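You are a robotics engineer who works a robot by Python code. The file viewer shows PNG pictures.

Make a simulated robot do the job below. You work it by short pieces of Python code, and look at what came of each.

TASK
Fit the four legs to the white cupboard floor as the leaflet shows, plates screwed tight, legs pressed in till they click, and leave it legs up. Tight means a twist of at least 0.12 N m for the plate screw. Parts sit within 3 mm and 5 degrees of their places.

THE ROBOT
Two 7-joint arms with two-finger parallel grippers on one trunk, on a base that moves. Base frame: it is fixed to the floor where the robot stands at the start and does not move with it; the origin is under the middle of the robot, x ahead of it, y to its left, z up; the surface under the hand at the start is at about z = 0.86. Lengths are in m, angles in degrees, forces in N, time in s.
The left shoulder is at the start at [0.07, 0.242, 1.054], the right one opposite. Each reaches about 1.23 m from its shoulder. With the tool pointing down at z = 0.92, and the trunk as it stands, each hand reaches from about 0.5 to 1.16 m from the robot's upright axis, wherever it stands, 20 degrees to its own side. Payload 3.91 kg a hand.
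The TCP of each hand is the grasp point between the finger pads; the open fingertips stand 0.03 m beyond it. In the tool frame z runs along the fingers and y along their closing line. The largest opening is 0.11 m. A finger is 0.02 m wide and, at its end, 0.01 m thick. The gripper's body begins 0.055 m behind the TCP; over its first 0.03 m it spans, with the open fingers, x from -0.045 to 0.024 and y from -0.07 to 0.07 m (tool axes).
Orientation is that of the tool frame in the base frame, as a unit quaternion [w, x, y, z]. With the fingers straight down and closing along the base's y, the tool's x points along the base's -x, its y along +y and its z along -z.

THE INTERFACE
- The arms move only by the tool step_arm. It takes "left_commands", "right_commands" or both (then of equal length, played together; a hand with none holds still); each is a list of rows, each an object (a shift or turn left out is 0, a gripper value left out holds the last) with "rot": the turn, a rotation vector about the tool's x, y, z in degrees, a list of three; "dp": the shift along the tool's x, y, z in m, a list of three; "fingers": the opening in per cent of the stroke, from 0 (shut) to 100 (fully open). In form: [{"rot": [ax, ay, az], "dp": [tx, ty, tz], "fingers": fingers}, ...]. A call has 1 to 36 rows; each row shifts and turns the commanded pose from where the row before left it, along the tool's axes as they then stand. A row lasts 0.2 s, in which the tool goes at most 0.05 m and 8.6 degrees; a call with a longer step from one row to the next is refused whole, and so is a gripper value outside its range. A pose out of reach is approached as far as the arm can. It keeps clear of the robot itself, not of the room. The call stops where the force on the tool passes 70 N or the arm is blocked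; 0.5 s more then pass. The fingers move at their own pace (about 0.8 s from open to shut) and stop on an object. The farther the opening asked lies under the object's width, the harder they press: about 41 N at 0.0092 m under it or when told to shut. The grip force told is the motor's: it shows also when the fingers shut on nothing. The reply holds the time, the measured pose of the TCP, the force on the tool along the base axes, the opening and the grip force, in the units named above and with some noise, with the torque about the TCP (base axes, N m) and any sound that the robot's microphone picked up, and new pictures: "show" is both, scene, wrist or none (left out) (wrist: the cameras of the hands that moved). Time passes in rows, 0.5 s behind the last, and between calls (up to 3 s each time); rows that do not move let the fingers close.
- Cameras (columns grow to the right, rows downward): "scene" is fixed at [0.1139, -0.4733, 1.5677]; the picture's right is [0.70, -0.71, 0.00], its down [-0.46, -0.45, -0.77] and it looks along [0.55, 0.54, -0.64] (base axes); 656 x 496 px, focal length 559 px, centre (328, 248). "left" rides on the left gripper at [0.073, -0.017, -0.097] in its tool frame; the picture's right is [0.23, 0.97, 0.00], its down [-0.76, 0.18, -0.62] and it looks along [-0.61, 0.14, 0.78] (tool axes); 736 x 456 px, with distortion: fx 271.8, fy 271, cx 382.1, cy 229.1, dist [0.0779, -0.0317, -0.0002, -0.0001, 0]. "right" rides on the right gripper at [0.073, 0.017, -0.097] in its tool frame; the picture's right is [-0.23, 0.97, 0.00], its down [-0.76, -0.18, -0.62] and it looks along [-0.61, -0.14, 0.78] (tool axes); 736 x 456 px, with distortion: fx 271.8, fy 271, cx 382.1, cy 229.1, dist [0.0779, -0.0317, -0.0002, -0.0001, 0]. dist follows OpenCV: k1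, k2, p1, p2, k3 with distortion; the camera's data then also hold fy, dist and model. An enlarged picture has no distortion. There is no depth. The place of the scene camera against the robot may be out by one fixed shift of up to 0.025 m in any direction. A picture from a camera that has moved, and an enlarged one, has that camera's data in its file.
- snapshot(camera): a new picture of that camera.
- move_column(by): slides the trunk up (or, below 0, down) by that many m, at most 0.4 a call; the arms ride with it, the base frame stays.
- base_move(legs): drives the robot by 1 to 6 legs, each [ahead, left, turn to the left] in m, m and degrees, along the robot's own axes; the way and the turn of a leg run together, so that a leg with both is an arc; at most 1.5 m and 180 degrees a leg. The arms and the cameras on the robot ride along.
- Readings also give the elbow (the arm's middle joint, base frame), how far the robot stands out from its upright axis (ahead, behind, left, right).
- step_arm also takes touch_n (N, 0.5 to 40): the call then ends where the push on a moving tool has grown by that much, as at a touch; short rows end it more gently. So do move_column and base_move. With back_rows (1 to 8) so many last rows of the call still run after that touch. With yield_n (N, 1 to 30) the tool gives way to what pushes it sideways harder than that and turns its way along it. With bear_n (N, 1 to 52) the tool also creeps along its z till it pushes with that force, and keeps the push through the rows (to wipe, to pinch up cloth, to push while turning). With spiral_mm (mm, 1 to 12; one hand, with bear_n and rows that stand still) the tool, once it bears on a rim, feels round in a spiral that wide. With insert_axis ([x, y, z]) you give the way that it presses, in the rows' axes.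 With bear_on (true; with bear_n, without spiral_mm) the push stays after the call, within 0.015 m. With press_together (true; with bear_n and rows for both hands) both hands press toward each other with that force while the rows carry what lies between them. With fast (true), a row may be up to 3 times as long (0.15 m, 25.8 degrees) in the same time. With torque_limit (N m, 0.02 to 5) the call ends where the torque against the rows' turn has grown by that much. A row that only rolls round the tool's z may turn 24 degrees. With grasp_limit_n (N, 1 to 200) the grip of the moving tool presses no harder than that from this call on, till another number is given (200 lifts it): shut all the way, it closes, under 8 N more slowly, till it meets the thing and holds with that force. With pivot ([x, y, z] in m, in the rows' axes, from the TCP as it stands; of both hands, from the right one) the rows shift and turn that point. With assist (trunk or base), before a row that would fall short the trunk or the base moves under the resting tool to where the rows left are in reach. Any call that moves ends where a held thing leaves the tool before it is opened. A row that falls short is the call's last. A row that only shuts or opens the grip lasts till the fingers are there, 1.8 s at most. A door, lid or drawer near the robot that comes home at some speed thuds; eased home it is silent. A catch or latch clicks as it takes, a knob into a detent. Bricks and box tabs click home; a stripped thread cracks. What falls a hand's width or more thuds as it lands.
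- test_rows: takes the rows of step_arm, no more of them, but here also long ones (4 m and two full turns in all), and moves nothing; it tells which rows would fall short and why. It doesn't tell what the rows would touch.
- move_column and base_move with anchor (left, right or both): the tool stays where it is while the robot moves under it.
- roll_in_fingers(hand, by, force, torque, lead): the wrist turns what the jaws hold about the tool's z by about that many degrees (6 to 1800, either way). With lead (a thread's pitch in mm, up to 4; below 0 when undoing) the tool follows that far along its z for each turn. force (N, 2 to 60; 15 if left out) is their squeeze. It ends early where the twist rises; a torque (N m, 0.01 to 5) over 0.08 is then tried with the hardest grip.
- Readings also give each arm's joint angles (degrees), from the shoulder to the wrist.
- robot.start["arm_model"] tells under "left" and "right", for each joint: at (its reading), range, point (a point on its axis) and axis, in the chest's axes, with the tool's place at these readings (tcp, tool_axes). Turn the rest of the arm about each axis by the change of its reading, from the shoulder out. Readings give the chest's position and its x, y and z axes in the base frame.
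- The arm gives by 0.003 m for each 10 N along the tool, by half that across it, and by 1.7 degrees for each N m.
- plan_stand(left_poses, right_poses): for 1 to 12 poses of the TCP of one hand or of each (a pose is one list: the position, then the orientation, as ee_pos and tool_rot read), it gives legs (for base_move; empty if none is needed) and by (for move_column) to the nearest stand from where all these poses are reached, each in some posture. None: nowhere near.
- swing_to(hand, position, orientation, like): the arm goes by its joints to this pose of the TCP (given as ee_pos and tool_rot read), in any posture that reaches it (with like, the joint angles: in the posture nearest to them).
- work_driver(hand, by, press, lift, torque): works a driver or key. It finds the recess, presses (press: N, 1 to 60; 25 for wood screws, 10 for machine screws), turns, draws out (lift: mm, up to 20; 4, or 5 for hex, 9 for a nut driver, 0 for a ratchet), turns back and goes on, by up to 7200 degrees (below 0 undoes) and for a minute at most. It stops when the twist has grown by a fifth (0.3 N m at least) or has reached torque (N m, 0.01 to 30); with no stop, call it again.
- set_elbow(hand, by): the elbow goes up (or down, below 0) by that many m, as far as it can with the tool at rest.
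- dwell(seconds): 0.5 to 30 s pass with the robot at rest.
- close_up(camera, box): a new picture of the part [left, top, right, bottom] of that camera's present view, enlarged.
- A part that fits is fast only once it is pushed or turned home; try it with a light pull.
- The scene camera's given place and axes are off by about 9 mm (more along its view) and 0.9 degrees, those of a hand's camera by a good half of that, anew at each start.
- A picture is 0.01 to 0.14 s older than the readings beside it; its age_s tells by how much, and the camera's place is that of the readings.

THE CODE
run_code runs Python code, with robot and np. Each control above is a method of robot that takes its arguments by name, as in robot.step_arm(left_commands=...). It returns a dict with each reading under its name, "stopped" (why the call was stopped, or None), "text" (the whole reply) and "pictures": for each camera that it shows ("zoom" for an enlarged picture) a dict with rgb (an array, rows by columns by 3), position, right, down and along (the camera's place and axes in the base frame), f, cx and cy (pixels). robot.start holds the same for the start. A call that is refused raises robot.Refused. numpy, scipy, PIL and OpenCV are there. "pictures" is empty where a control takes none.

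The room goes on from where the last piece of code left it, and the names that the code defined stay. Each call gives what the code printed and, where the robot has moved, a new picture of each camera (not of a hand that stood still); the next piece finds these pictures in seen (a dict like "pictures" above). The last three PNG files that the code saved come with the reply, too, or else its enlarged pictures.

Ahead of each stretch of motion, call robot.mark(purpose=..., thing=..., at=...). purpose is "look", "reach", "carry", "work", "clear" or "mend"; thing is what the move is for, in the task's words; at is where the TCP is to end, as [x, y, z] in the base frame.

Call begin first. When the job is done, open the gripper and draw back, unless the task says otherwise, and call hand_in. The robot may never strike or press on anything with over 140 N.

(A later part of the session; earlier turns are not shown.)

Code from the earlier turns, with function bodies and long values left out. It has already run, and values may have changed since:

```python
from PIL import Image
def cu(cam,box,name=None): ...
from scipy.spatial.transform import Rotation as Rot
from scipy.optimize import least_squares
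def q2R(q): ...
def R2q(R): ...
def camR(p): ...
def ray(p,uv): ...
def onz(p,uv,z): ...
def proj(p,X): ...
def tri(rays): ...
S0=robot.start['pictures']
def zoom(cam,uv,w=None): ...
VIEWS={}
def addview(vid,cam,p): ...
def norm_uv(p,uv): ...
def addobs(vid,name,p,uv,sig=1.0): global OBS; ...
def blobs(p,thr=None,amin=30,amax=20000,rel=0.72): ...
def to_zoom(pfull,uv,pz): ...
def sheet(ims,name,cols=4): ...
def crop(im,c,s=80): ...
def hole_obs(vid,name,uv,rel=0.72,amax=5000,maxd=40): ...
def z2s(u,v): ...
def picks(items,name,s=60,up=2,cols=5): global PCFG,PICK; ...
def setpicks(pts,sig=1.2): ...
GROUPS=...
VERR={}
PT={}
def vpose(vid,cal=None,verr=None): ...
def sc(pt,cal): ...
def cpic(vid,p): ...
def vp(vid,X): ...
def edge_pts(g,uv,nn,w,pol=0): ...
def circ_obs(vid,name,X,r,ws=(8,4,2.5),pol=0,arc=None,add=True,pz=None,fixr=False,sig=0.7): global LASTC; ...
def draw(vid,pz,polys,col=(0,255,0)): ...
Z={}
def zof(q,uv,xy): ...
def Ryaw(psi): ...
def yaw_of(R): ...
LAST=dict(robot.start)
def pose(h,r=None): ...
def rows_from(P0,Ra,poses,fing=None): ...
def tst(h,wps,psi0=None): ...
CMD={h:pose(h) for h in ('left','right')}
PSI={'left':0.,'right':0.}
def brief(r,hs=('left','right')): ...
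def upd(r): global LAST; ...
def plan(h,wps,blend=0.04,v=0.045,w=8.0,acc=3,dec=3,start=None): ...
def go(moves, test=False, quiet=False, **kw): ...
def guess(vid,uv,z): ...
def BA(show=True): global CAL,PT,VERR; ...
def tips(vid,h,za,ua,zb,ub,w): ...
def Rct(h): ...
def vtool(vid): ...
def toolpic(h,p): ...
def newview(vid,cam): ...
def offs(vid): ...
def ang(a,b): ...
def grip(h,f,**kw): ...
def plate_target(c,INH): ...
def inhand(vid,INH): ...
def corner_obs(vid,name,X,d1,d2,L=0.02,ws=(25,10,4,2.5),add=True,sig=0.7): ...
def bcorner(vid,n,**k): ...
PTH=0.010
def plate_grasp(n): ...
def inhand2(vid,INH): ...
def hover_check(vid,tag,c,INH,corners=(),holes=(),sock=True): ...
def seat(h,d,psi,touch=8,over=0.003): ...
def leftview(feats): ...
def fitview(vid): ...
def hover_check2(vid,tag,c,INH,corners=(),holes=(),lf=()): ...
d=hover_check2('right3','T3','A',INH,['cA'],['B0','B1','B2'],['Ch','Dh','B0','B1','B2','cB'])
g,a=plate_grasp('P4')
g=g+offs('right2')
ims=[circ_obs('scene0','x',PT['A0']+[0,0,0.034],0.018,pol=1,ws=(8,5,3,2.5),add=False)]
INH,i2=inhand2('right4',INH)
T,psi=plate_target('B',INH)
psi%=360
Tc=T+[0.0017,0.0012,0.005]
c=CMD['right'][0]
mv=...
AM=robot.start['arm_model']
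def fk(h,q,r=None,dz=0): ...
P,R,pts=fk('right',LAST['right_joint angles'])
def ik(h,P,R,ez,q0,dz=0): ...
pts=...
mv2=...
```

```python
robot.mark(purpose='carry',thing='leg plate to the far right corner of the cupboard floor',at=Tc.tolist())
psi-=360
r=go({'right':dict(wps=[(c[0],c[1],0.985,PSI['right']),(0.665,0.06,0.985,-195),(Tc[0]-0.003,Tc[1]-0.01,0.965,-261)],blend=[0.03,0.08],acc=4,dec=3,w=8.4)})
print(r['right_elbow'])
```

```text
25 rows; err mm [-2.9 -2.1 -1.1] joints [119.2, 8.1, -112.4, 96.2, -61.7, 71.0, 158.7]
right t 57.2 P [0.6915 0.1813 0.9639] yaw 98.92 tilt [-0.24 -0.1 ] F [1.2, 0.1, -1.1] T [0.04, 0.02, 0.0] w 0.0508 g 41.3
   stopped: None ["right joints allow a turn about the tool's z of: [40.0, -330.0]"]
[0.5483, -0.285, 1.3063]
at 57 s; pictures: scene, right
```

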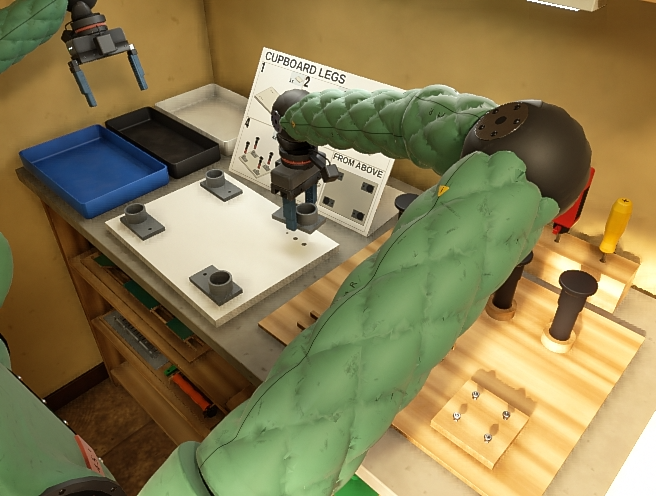

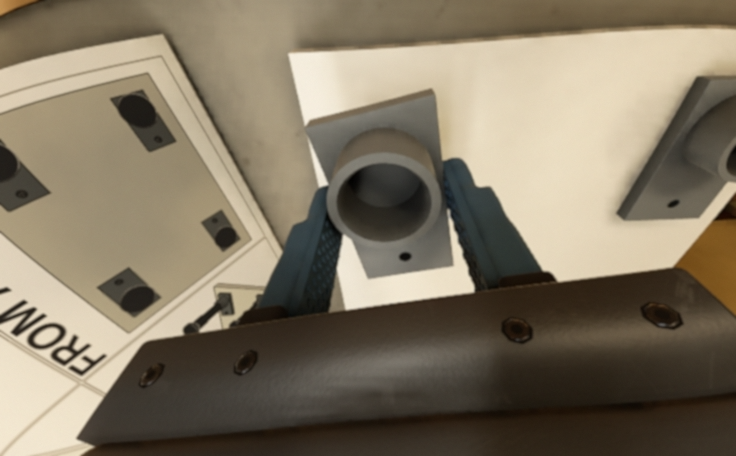

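```python
r=go({'right':dict(wps=[(Tc[0],Tc[1],Tc[2]+0.028,psi),(Tc[0],Tc[1],Tc[2]+0.015,psi)],blend=0.01,v=0.02,w=5,acc=2,dec=3)})
print(r['right_elbow'],r['chest position'],r['left_ee_pos'],robot.snapshot(camera='scene')['pictures']['scene']['position'])
newview('right5','right');VERR['right5']=np.zeros(6)
PT['Ah']=PT['A2']+[0,0,PTH]; PT['As']=PT['A0']+[0,0,0.034]
circ_obs('scene0','Ah',PT['Ah'],0.0036,pol=1,ws=(5,3,2.5)); circ_obs('scene0','As',PT['As'],0.018,pol=1,ws=(5,3,2.5))
d=hover_check2('right5','T4','B',INH,['cB'],['Ah'],['Ch','Dh','Ah','cA'])
```

```text
5 rows; err mm [ 0.1 -0.3 -0.7] joints [117.9, 5.8, -115.4, 95.3, -62.3, 67.5, 169.6]
right t 58.6 P [0.6975 0.1931 0.9219] yaw 88.06 tilt [-0.24 -0.08] F [0.4, 0.6, -0.7] T [0.03, 0.01, 0.02] w 0.0508 g 40.4
   stopped: None ["right joints allow a turn about the tool's z of: [30.0, -340.0]"]
[0.5562, -0.2662, 1.2932] [0.0091, 0.0067, 1.0526] [0.6075, 0.6601, 1.1006] [ 0.1139 -0.4733  1.5677]
scene0 Ah [0.4972 0.2381 0.8913] r 0.0036 med 0.02
scene0 As [0.4957 0.1865 0.9153] r 0.0179 med 0.01
right5 cB [0.743  0.1276 0.8814] [-0.7 -0.1  0. ]
miss right5 Ah
fit right5 0.2 [-0.5  0.3 -0. ] [-0.01 -0.02 -0.02]
left10 cA [0.4443 0.1382 0.8814] [0.9 0.8 0. ]
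fit left10 2.4 [ 0.   0.4 -0.2] [-0.04 -0.01 -0.09]
right5 T4h [0.6988 0.2324 0.9061] r 0.0036 med 0.2
left10 T4h [0.6984 0.2324 0.9061] r 0.0034 med 0.02
right5 T4s [0.6975 0.1811 0.9297] r 0.018 med 0.26
scene0 T4s [0.698  0.1818 0.9297] r 0.0179 med 0.14
left10 T4s [0.6975 0.1778 0.9297] r 0.0179 med 0.2
cost 24.0 rms 0.19 []
scene [-15.8  -0.8  -9.1] [1.12 0.19 0.38]
left [0.4 1.8 6.3] [-0.04  0.1   0.18]
right [-2.6  0.7  5.8] [-0.16 -0.5   0.05]
left9 [0.5 0.5 1. ] [-0.03  0.01  0.02]
right5 [-0.1  0.4 -0.4] [-0.   -0.02 -0.03]
left10 [-0.2  0.4 -0.1] [-0.02  0.03 -0.07]
B0 [0.6953 0.1793 0.881 ] [0.5 0.5 1.7]
B2 [0.697  0.2314 0.881 ] [0.5 0.5 1.7]
T4h [0.6985 0.2328 0.9059] [0.5 0.7 1.7]
T4s [0.6971 0.1808 0.9304] [0.5 0.5 1.7]
right5 vis [0.6974 0.1937 0.9175] cmd-vis [-0.  -0.2  5.1] [-0.11 -0.3  -0.08] read-vis [ 0.1 -0.6  4.4] [-0.19 -0.05  0.08]
in hand [-0.0391  0.0003  0.0116]
to go h [ -1.4835  -1.3699 -14.9522]
to go s [ -1.7395  -1.4446 -15.3977]
at 59 s; pictures: scene, right, a.png
```

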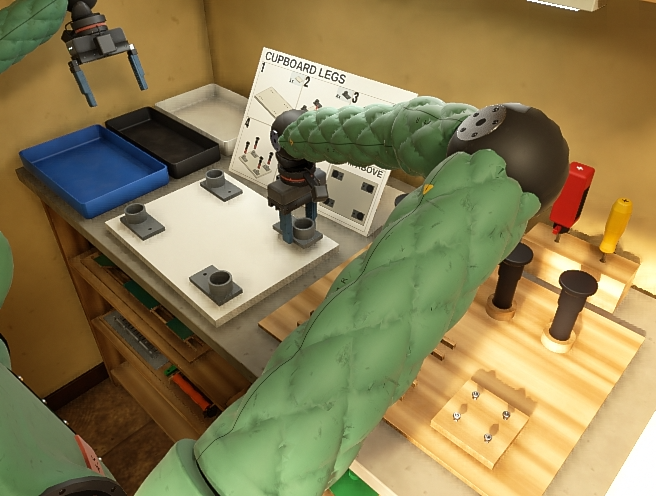

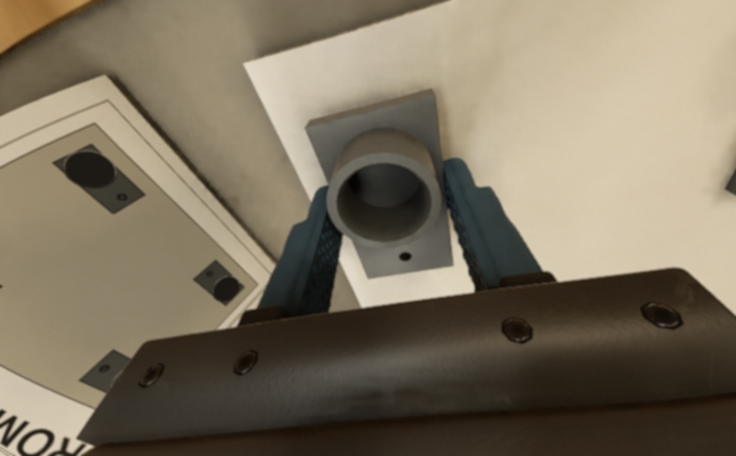

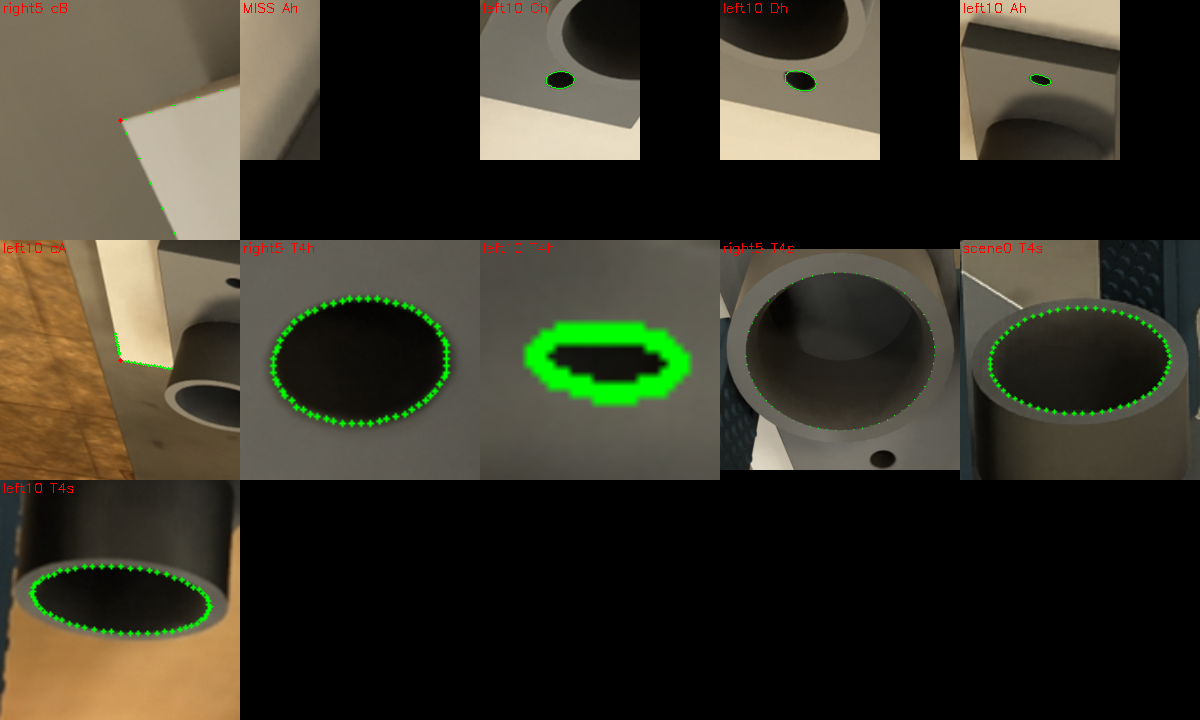

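```python
r=seat('right',d,psi-0.1)
Image.fromarray(zoom('scene',vp('scene0',PT['B0']+[0,0,0.01]),80)['rgb']).save('b.png')
circ_obs('scene0','x',PT['B0']+[0,0,0.034],0.018,pol=1,ws=(8,5,3,2.5),add=False); print((LASTC[0]-PT['B0'])*1000)
Image.fromarray(zoom('left',vp('left10',PT['B1']+[0,0,0.01]),80)['rgb']).save('c.png')
print(PT['dh'],PT['rk1'],[PT['S%d'%i] for i in (1,2,3,4)])
q=cpic('scene0',Z['drv']); zt=zof(q,(327.5,66),PT['dh']); print('top',onz(q,(327.5,66),zt),onz(q,(214,431),PT['dh'][2]))
def box(c,hx,hy,z0,z1,a=0):
    Rr=Rot.from_euler('z',a,degrees=True).as_matrix(); cs=[Rr@np.array([sx*hx,sy*hy,0]) for sx,sy in((-1,-1),(1,-1),(1,1),(-1,1),(-1,-1))]
    c=np.array([c[0],c[1],0]); return [[c+x+[0,0,z] for x in cs] for z in(z0,z1)]+[[c+x+[0,0,z0],c+x+[0,0,z1]] for x in cs[:4]]
Image.fromarray(draw('scene0',Z['drv'],box(PT['dh'],0.02,0.022,zt-0.125,zt,0.6))).save('a.png')
```

```text
7 rows; err mm [-1.3 -0.   4.5] joints [117.4, 5.7, -116.2, 96.0, -63.3, 66.1, 170.8]
right t 60.8 P [0.6944 0.192  0.9088] yaw 87.57 tilt [0. 0.] F [2.5, 1.0, 1.8] T [0.05, 0.01, 0.02] w 0.0508 g 40.5
   stopped: stopped in row 7 (right hand): the force on the tool changed by as much as was asked; the commanded pose now lies on the row's line, as far along as the tool got ["right joints allow a turn about the tool's z of: [30.0, -340.0]", "stopped in row 7 (right hand): the force on the tool changed by as much as was asked; the commanded pose now lies on the row's line, as far along as the tool got"]
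went down -13.100000000000001 of -15.286317405276527
scene0 x [0.6956 0.1796 0.915 ] r 0.0179 med 0.02
[ 0.3039  0.3176 34.    ]
[ 0.9831 -0.2029  0.9328] [ 0.9473 -0.1508  0.9328] [array([ 0.5604, -0.2706,  0.8962]), array([ 0.6104, -0.27  ,  0.8961]), array([ 0.5612, -0.3207,  0.8962]), array([ 0.611 , -0.32  ,  0.8962])]
top [ 0.9828 -0.2017  1.0887] [ 0.9835 -0.2027  0.9328]
at 61 s; pictures: scene, right, b.png, c.png, a.png
```

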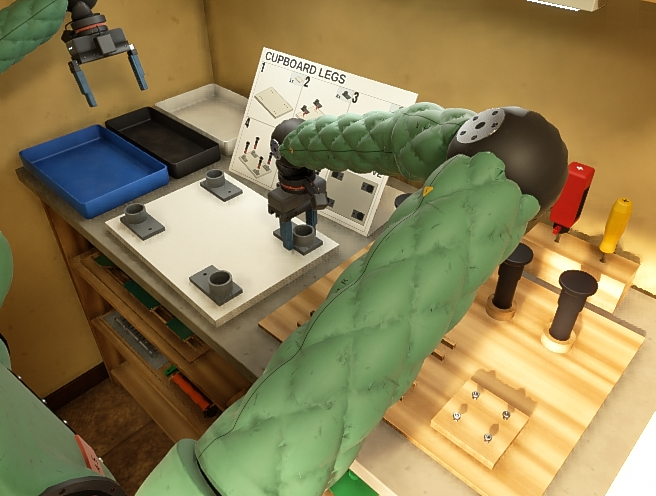

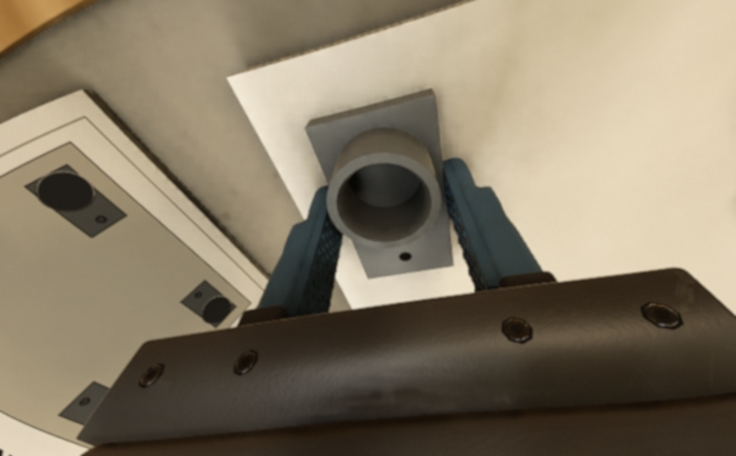

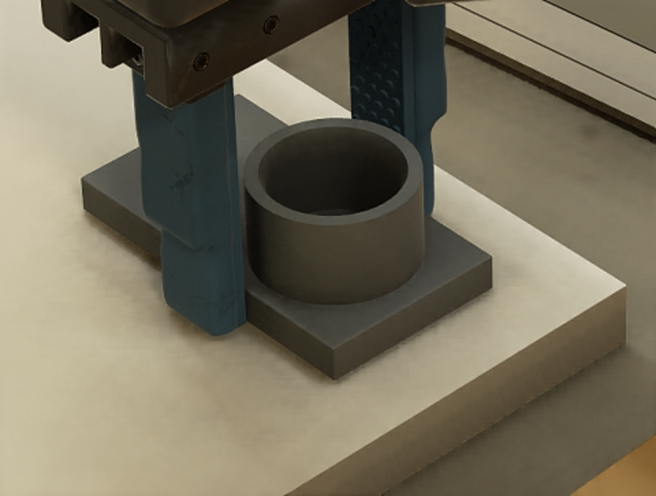

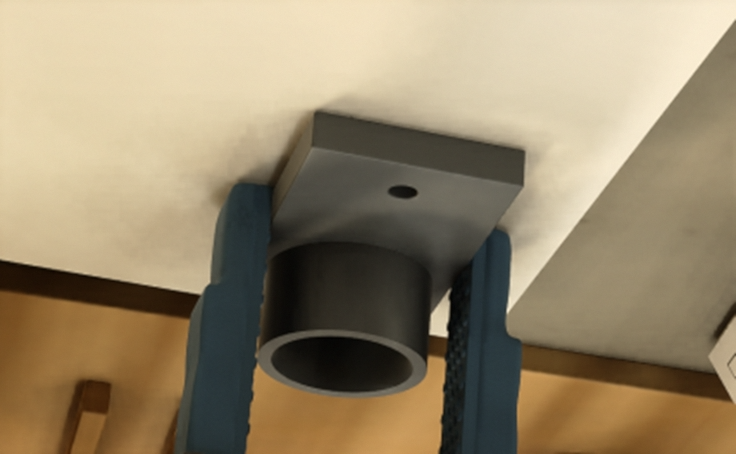

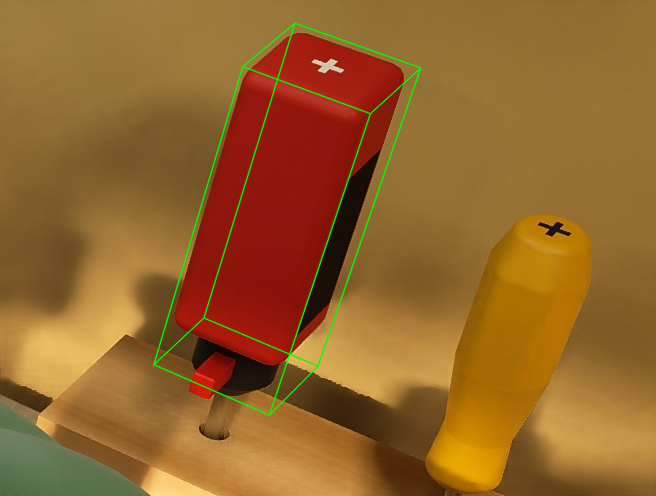

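```python
Z['lamp']=zoom('scene',(560,30),200); Image.fromarray(Z['lamp']['rgb']).save('a.png')
Z['corner']=zoom('scene',(200,60),300); Image.fromarray(Z['corner']['rgb']).save('b.png')
sheet([robot.snapshot(camera='left')['pictures']['left']['rgb'],S0['right']['rgb'],S0['left']['rgb'],VIEWS['left1']['p']['rgb']],'c.png',2)
```

```text
at 61 s; pictures: a.png, b.png, c.png
```

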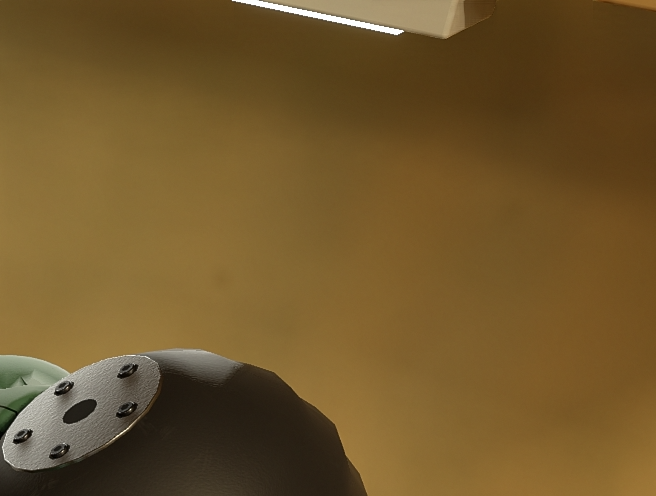

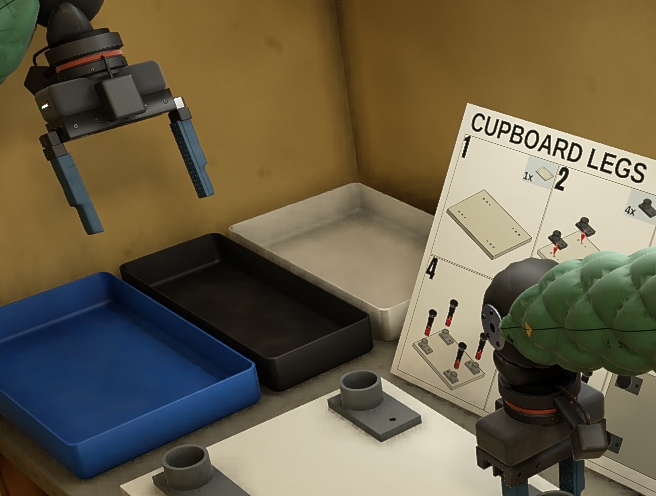

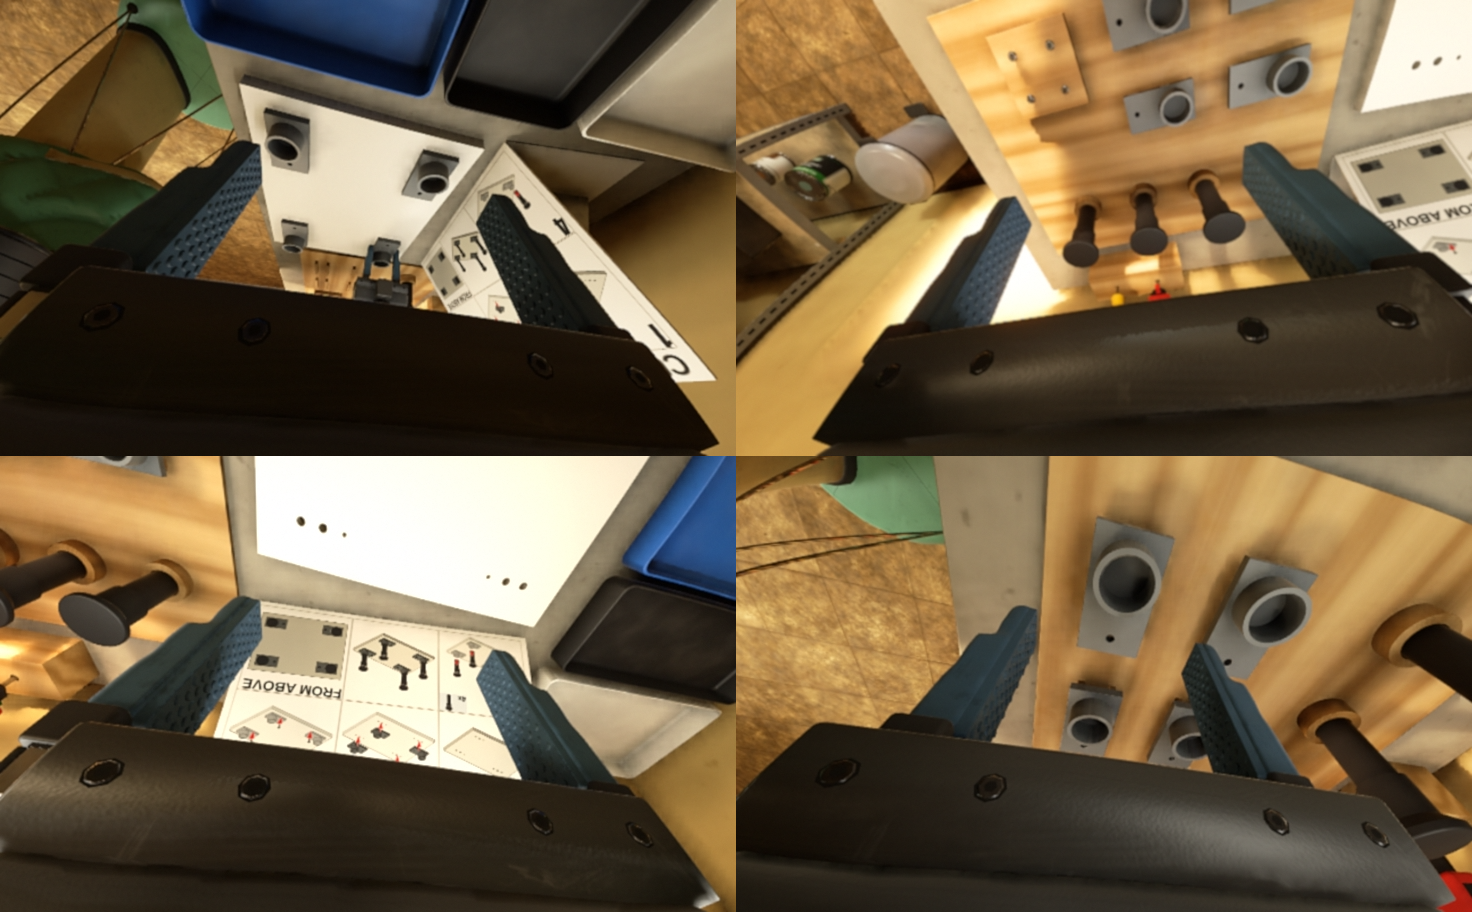

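```python
rf=cpic('right0',S0['right'])
for z in (0,0.1): print([onz(rf,u,z) for u in((170,204),(245,184))])
q=cpic('scene0',Z['lamp'])
for u in ((495,12),(447,38),(235,0),(650,8)):
    o,d_=ray(q,u); print(u,[(o+d_*(x-o[0])/d_[0]).round(3) for x in(1.0,1.1,1.2,1.3,1.4)])
print(fk('right',LAST['right_joint angles'])[2])
```

```text
[array([ 1.112 , -1.5421,  0.    ]), array([ 1.0878, -1.0738, -0.    ])]
[array([ 1.0683, -1.4373,  0.1   ]), array([ 1.046, -1.005,  0.1  ])]
(495, 12) [array([ 1.   , -0.162,  1.341]), array([ 1.1  , -0.128,  1.316]), array([ 1.2  , -0.094,  1.29 ]), array([ 1.3  , -0.06 ,  1.264]), array([ 1.4  , -0.027,  1.238])]
(447, 38) [array([ 1.   , -0.144,  1.327]), array([ 1.1  , -0.108,  1.299]), array([ 1.2  , -0.073,  1.272]), array([ 1.3  , -0.037,  1.245]), array([ 1.4  , -0.001,  1.217])]
(235, 0) [array([ 1.   , -0.039,  1.324]), array([1.1  , 0.008, 1.297]), array([1.2  , 0.056, 1.269]), array([1.3  , 0.103, 1.241]), array([1.4  , 0.15 , 1.214])]
(650, 8) [array([ 1.   , -0.224,  1.354]), array([ 1.1  , -0.197,  1.33 ]), array([ 1.2  , -0.17 ,  1.306]), array([ 1.3  , -0.143,  1.281]), array([ 1.4  , -0.116,  1.257])]
[[ 0.0694 -0.1494  1.0542]
 [ 0.0694 -0.2361  1.0547]
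 [ 0.2126 -0.2518  1.1292]
 [ 0.5574 -0.2555  1.2898]
 [ 0.6213 -0.1124  1.2413]
 [ 0.6854  0.1918  1.1049]
 [ 0.686   0.1919  1.0499]]
at 61 s; pictures: none, as the robot has not moved
```

```python
Z['lamp2']=zoom('scene',(610,20)); Image.fromarray(Z['lamp2']['rgb']).save('a.png')
pts=fk('right',LAST['right_joint angles'])[2]
# wrist ball size from the earlier scene picture (right1): centre over the TCP
Pr=VIEWS['right1']['read'][0]; sf=cpic('scene0',S0['scene']); cb=Pr+[0,0,0.19]; print(proj(sf,cb)); o,d_=ray(sf,(402,176)); print('ball r',np.linalg.norm(np.cross(cb-o,d_)))
rf=cpic('right0',S0['right']); lf=cpic('left0',S0['left'])
for n,us,(pf,ur) in (('L1',(409.5,201.5),(lf,(94,164))),('L2',(460,225.5),(rf,(488,228))),('L3',(516,252),(rf,(413,241))),('L4',(578.5,282),(rf,(345,254)))):
    X,e=tri([ray(sf,us),ray(pf,ur)]); print(n,X,e); PT[n]=X
```

```text
[400.3247 215.4447]
ball r 0.04754357396943324
L1 [0.8054 0.0141 1.006 ] [np.float64(0.0010872139071032966), np.float64(0.001087213907102957)]
L2 [ 0.8058 -0.0933  1.0072] [np.float64(0.0008035878751281617), np.float64(0.0008035878751281574)]
L3 [ 0.8092 -0.1974  1.0047] [np.float64(0.0014034827296855194), np.float64(0.0014034827296853095)]
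L4 [ 0.8108 -0.3021  1.0047] [np.float64(0.000609770994616062), np.float64(0.0006097709946161845)]
at 61 s; pictures: a.png
```

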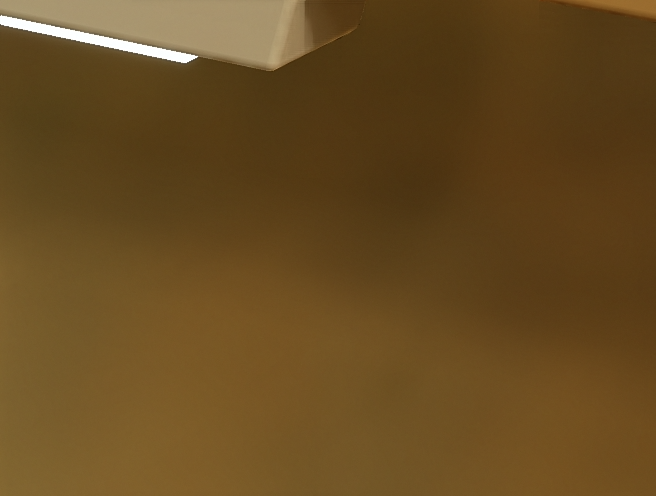

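```python
c=CMD['right'][0]
robot.mark(purpose='clear',thing='far right leg plate',at=[c[0],c[1],0.99])
r=grip('right',72)
G=np.array([0.9831+0.0012,-0.2026-0.0003,1.046])
robot.mark(purpose='reach',thing='electric screwdriver',at=G.tolist())
r=go({'right':dict(wps=[(c[0],c[1],1.0,PSI['right']),(0.70,0.0,1.075,-130),(0.80,-0.17,1.085,-25)],blend=[0.035,0.08],dec=2,w=8.5)})
print(r['right_elbow'])
r=go({'right':dict(wps=[(0.89,G[1],1.08,0.7),(G[0],G[1],1.066,0.7),(*G,0.7)],blend=[0.03,0.015],acc=2,dec=5,v=0.035)})
print(r['right_elbow'])
newview('right6','right');VERR['right6']=np.zeros(6)
Image.fromarray(zoom('scene',(580,170),200)['rgb']).save('a.png')
Z['rd']=zoom('right',(390,170),330);Image.fromarray(Z['rd']['rgb']).save('b.png')
```

```text
right t 62.6 P [0.6941 0.1916 0.9088] yaw 87.57 tilt [0. 0.] F [0.5, -0.3, -0.3] T [-0.01, 0.0, -0.01] w 0.0785 g 0.0
   stopped: None ['left_mean force: [-0.1, 0.13, -0.22]', 'right_mean force: [0.96, 0.51, -0.36]', "right joints allow a turn about the tool's z of: [30.0, -340.0]"]
33 rows; err mm [-2.1 -0.8 -1.2] joints [105.1, 40.0, -86.5, 95.2, -77.2, 101.8, -98.1]
right t 69.5 P [ 0.7979 -0.1708  1.0838] yaw -24.96 tilt [-0.16 -0.2 ] F [-0.3, 0.6, -0.4] T [-0.01, 0.03, -0.01] w 0.0785 g 0.0
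   stopped: None ["right joints allow a turn about the tool's z of: [290.0, -70.0]"]
[0.4906, -0.5612, 1.1702]
9 rows; err mm [-1.9 -0.2 -0.4] joints [100.7, 28.5, -87.6, 64.0, -84.9, 100.3, -144.3]
right t 71.8 P [ 0.9824 -0.2031  1.0456] yaw 0.46 tilt [-0.11 -0.  ] F [0.5, -0.7, -0.5] T [0.02, 0.01, 0.01] w 0.0785 g 0.1
   stopped: None ["right joints allow a turn about the tool's z of: [320.0, -20.0]"]
[0.556, -0.4652, 1.1468]
at 72 s; pictures: scene, right, a.png, b.png
```

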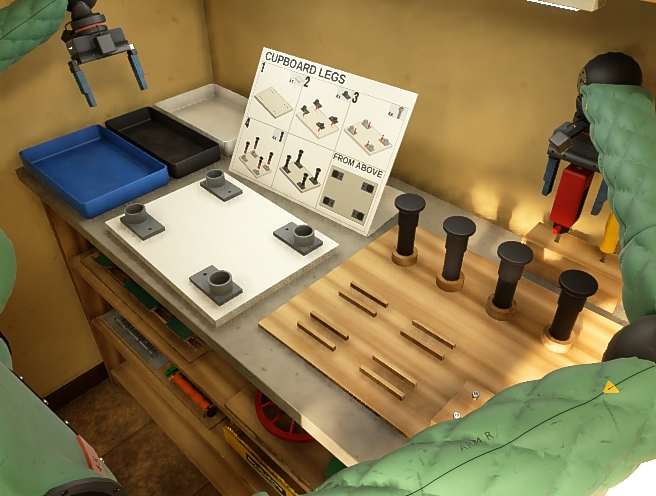

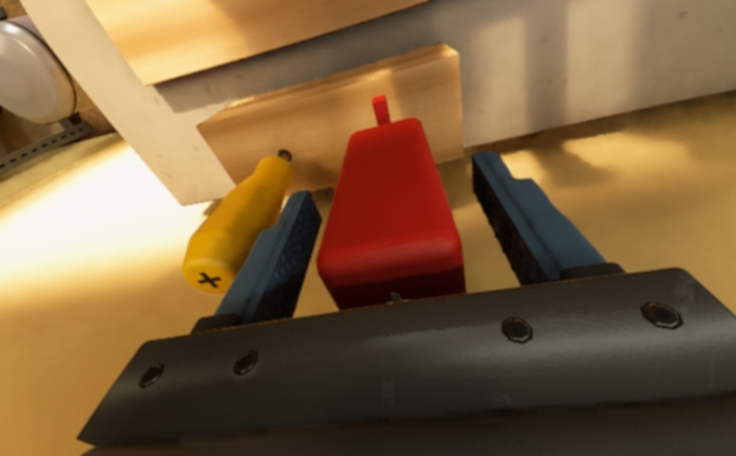

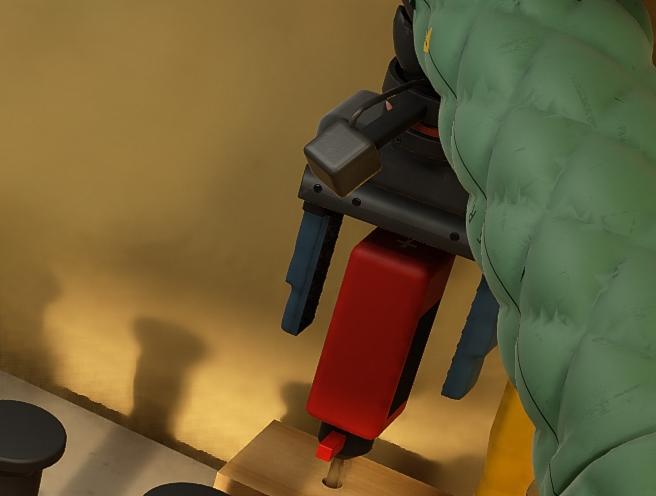

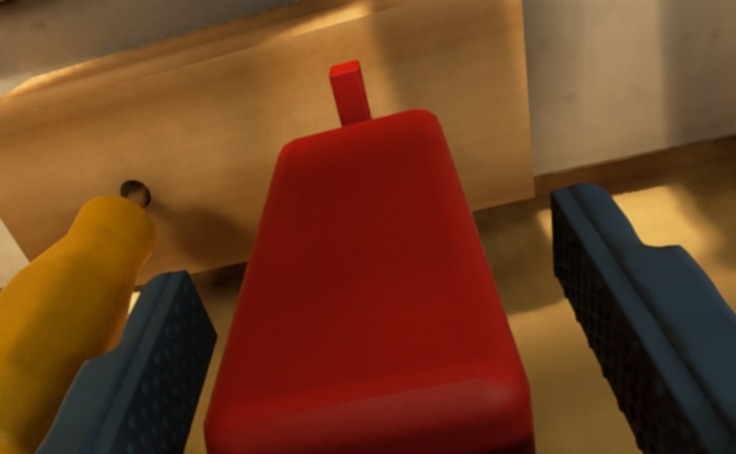

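```python
picks([('right6','rk1',(459,55)),('right6','rk2',(464,156)),('scene0','rk2',(540,222)),('right6','plus',(395,300)),('scene0','plus',(579.5,169)),('right6','yh',(285,156)),('right6','bar',(380,100)),('scene0','bar',(555,232))],'a.png',s=75,cols=4)
```

```text
at 72 s; pictures: a.png
```

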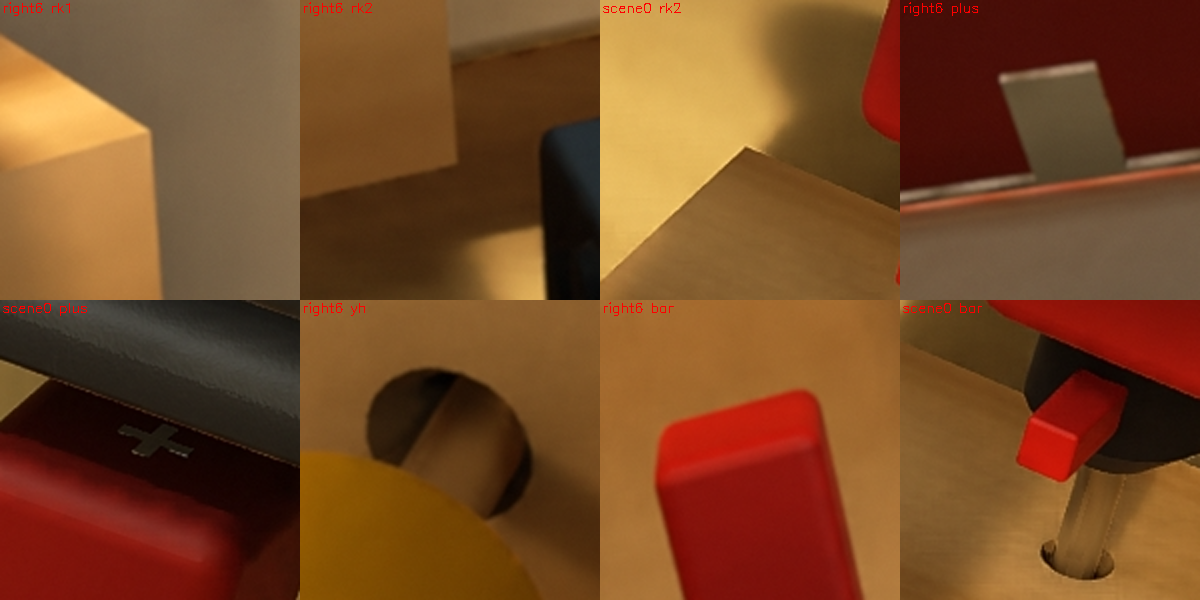

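```python
# 'plus' = middle of the front edge of the cross-bar of the plus; 'bar' = middle of the top edge of the bar's end
setpicks([(150,130),(457,162),(746,147),(1080,167),(153,443),(741,455),(1051,428)])
GROUPS['rack'].append('rk2'); PT['plus']=np.array([0.982,-0.202,1.089]); PT['bar']=np.array([0.955,-0.202,0.97]); PT['rk2']=np.array([1.02,-0.15,0.933])
BA(['dh','rk1','rk2','plus','bar']); offs('right6'); Pv,Rv=vtool('right6')
for n in('plus','bar','dh'): print(n,Rv.T@(PT[n]-Pv))
print(ang(PT['rk1'],PT['rk2']))
```

```text
cost 25.6 rms 0.19 []
scene [-15.8  -0.3  -8.2] [1.13 0.17 0.39]
left [0.4 1.5 6.7] [-0.03  0.1   0.18]
right [-2.6  0.6  6.2] [-0.17 -0.51  0.05]
right5 [ 0.1  0.3 -0.4] [ 0.   -0.   -0.03]
left10 [-0.3  0.4 -0. ] [-0.02  0.03 -0.08]
right6 [-0.3  1.1  0.2] [-0.07 -0.04  0.01]
bar [ 0.9515 -0.2025  0.9748] [0.8 0.7 1.8]
dh [ 0.9826 -0.2026  0.9324] [0.8 0.7 1.7]
plus [ 0.9802 -0.2019  1.0887] [1.4 0.7 2. ]
rk1 [ 0.9467 -0.1506  0.9324] [0.7 0.7 1.7]
rk2 [ 1.0169 -0.1493  0.9324] [0.9 0.8 1.7]
right6 vis [ 0.9829 -0.2037  1.0396] cmd-vis [1.4 0.8 6.4] [0.06 0.1  0.31] read-vis [-0.5  0.6  6. ] [0.06 0.21 0.07]
plus [ 0.0026  0.0017 -0.0491]
bar [0.0315 0.0015 0.0647]
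dh [0.0005 0.0012 0.1072]
1.07799785835162
at 72 s; pictures: none, as the robot has not moved
```

```python
G=G+[-0.0008,0.0013,0]
r=go({'right':dict(wps=[(*G,1.2)],acc=1,dec=1,fingers=0,hold=5)})
G_read=pose('right'); F_empty=r['right_force']
Z['grip']=zoom('right',(390,170),330)
robot.mark(purpose='carry',thing='electric screwdriver to the first screw',at=[0.61,-0.27,1.09])
r=go({'right':dict(wps=[(G[0],G[1],G[2]+0.055,1.2)],v=0.015,acc=3,dec=2)})
Z['s1']=zoom('scene',(570,215));Image.fromarray(Z['s1']['rgb']).save('a.png')
Image.fromarray(zoom('scene',(610,20),150)['rgb']).save('b.png')
```

```text
6 rows; err mm [-1.7 -1.9 -2.3] joints [100.7, 28.5, -87.7, 64.4, -85.1, 100.2, -144.5]
right t 73.6 P [ 0.9818 -0.2035  1.0437] yaw 0.92 tilt [ 0.12 -0.23] F [0.4, -0.2, 0.1] T [-0.07, -0.1, 0.0] w 0.042 g 41.1
   stopped: None ['left_mean force: [-0.02, 0.18, -0.14]', 'right_mean force: [-0.07, -0.21, -0.1]', "right joints allow a turn about the tool's z of: [320.0, -20.0]"]
6 rows; err mm [-2.6 -0.7 -1.1] joints [103.6, 27.1, -86.6, 61.3, -84.0, 103.7, -145.7]
right t 75.3 P [ 0.9809 -0.2023  1.0999] yaw 0.92 tilt [ 0.   -0.11] F [0.6, 0.3, -4.1] T [-0.03, 0.0, 0.0] w 0.042 g 40.9
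   stopped: None ["right joints allow a turn about the tool's z of: [320.0, -20.0]"]
at 75 s; pictures: scene, right, a.png, b.png
```

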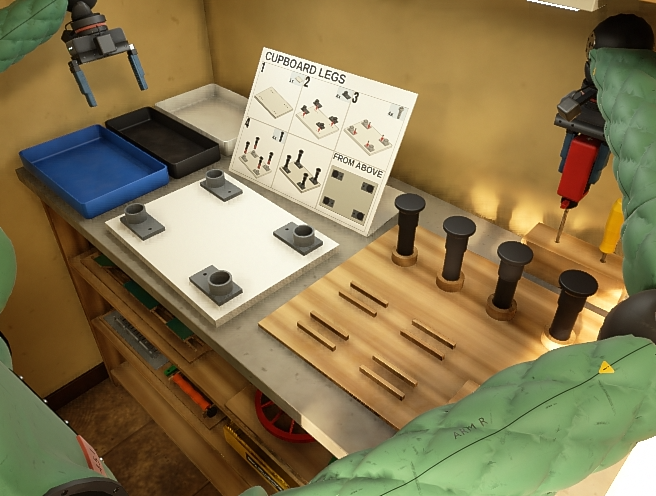

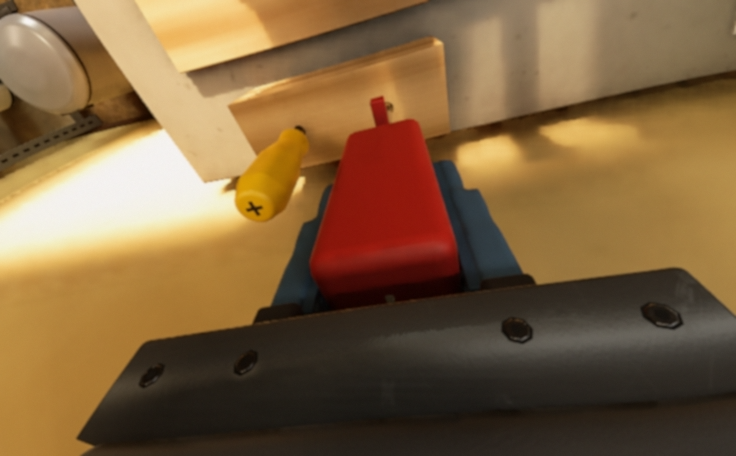

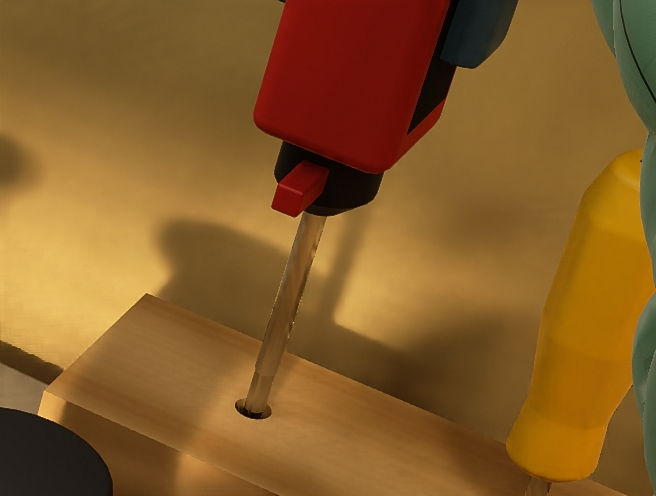

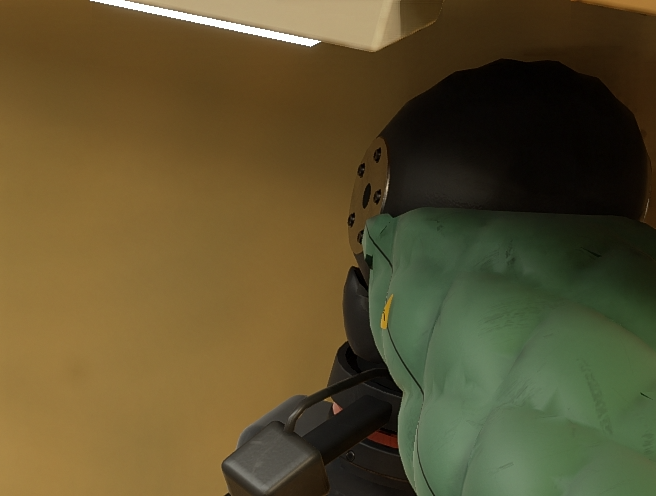

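```python
r=go({'right':dict(wps=[(G[0],G[1],G[2]+0.067,1.2)],v=0.006,acc=1,dec=1)},touch_n=6)
newview('right7','right');VERR['right7']=VERR['right6'].copy()
Z['s1']=zoom('scene',(570,215));Image.fromarray(Z['s1']['rgb']).save('a.png')
Image.fromarray(zoom('scene',(610,20),150)['rgb']).save('b.png')
Z['r1']=zoom('right',(400,95));Image.fromarray(Z['r1']['rgb']).save('c.png')
```

```text
3 rows; err mm [-2.5 -1.2 -1.1] joints [104.2, 26.9, -86.4, 60.7, -83.9, 104.4, -146.0]
right t 76.4 P [ 0.981  -0.2028  1.1119] yaw 0.92 tilt [ 0.   -0.11] F [0.2, 0.1, -3.8] T [-0.02, -0.03, -0.02] w 0.042 g 41.0
   stopped: None ["right joints allow a turn about the tool's z of: [320.0, -20.0]"]
at 76 s; pictures: scene, right, a.png, b.png, c.png
```

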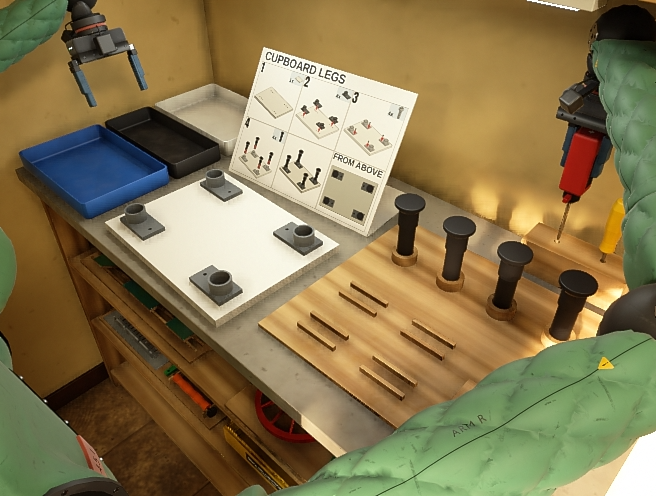

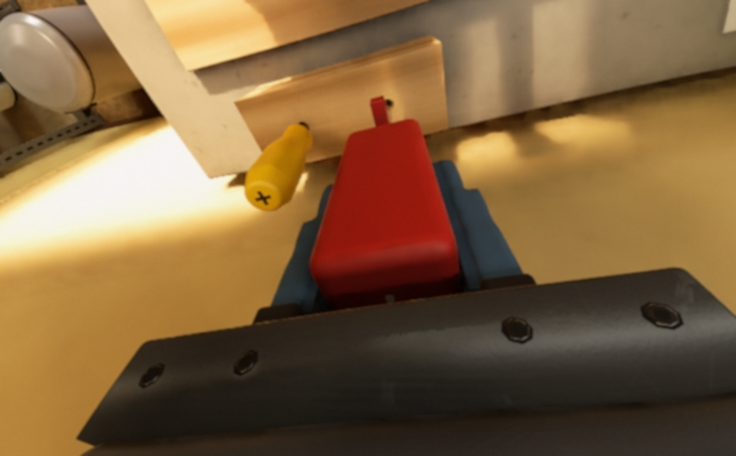

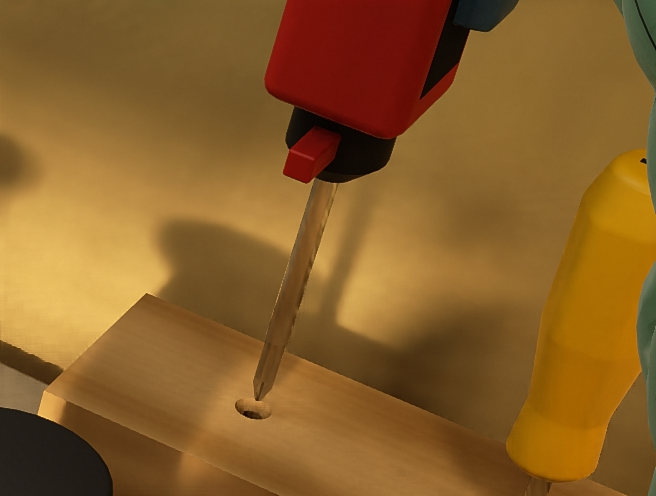

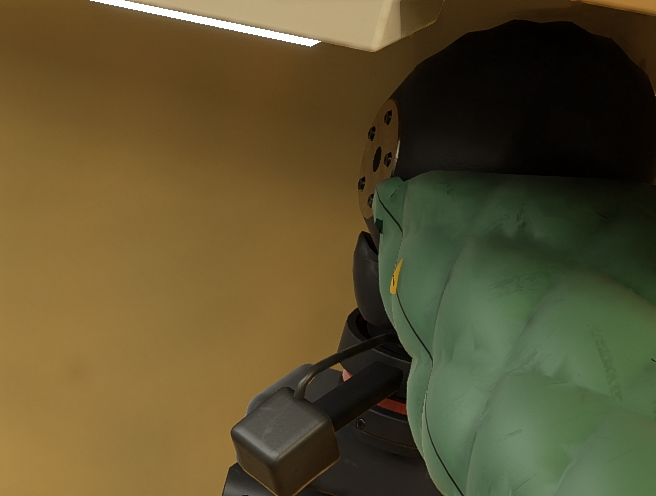

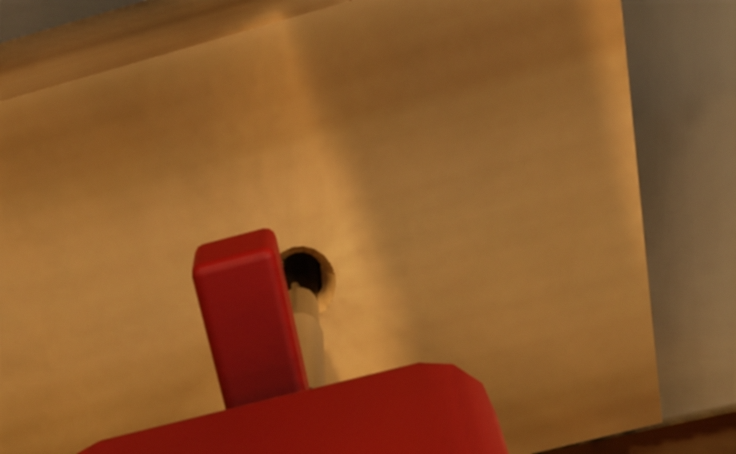

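```python
ims=[circ_obs('right7','dh',onz(cpic('right7',Z['r1']),(305,275),PT['dh'][2]),0.005,pol=1,arc=(40,220))]
addobs('right7','rk2',Z['r1'],(662,422),1.2)
addobs('right7','tip0',Z['r1'],(296,282),1.2); addobs('scene0','tip0',Z['s1'],(259,401),1.0); PT['tip0']=PT['dh']+[0,0,0.003]
BA(['dh','tip0']); offs('right7'); Pv,Rv=vtool('right7'); TIP=Rv.T@(PT['tip0']-Pv); print('tip in tool',TIP)
TIPN=norm_uv(Z['r1'],(296,282))
q=cpic('scene0',Z['s1']); Image.fromarray(draw('scene0',Z['s1'],[[PT['tip0'],PT['tip0']+[0,0,0.12]]])).save('b.png'); sheet(ims,'a.png',1)
RACK_CMD=(G.copy(),1.2)
for i in (1,2,3,4): print(PT['S%d'%i])
```

```text
right7 dh [ 0.9817 -0.2037  0.9324] r 0.0051 med 0.2
cost 27.3 rms 0.19 []
scene [-15.9   0.1  -7.7] [1.14 0.17 0.41]
left [0.4 1.3 7. ] [-0.03  0.09  0.19]
right [-2.6  0.5  6.4] [-0.19 -0.51  0.08]
left10 [-0.3  0.4  0. ] [-0.03  0.04 -0.08]
right6 [-0.4  0.7  0.1] [-0.01 -0.05  0.  ]
right7 [0.4 1.  0.2] [-0.11  0.04  0.04]
dh [ 0.9823 -0.2027  0.9321] [0.8 0.7 1.7]
tip0 [ 0.9814 -0.2034  0.9355] [0.8 0.7 1.8]
right7 vis [ 0.9823 -0.2033  1.106 ] cmd-vis [1.2 1.7 7. ] [0.07 0.22 0.36] read-vis [-1.3  0.5  5.9] [-0.05  0.21  0.07]
tip in tool [0.0015 0.0002 0.1705]
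[ 0.56   -0.2702  0.8956]
[ 0.6099 -0.2696  0.8955]
[ 0.5608 -0.3202  0.8956]
[ 0.6105 -0.3195  0.8956]
at 76 s; pictures: b.png, a.png
```

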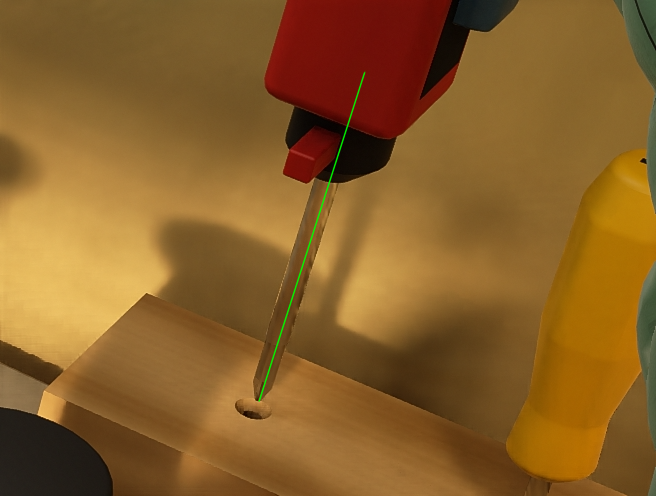

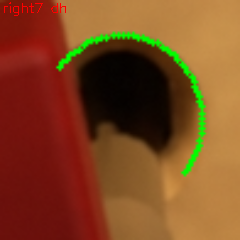

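```python
DPSI=1.2; OFFR=np.array([0.0013,0.0007,0.006])
def tip_cmd(X,off=None): return np.array(X)-Ryaw(DPSI)@TIP+(OFFR if off is None else off)
Tc=tip_cmd(PT['S2']+[0,0,0.006]); c=CMD['right'][0]
r=go({'right':dict(wps=[(0.90,-0.25,c[2]+0.012,DPSI),(0.73,-0.25,c[2]+0.02,DPSI),(Tc[0],Tc[1],Tc[2]+0.03,DPSI),(*Tc,DPSI)],blend=[0.03,0.03,0.02],v=0.04,acc=4,dec=5)})
newview('right8','right');VERR['right8']=np.zeros(6)
Z['s1']=zoom('scene',vp('scene0',PT['S2']+[0,0,0.01]));Image.fromarray(Z['s1']['rgb']).save('a.png')
Z['r1']=zoom('right',(385,90));Image.fromarray(Z['r1']['rgb']).save('c.png')
```

```text
14 rows; err mm [-3.5 -1.7 -0.1] joints [110.3, 60.0, -87.4, 121.4, -70.9, 101.5, -117.5]
right t 79.9 P [ 0.6093 -0.2708  1.0779] yaw 0.92 tilt [ 0.   -0.11] F [0.1, -0.2, -4.1] T [0.03, -0.04, -0.03] w 0.042 g 41.1
   stopped: None ["right joints allow a turn about the tool's z of: [300.0, -50.0]"]
at 80 s; pictures: scene, right, a.png, c.png
```

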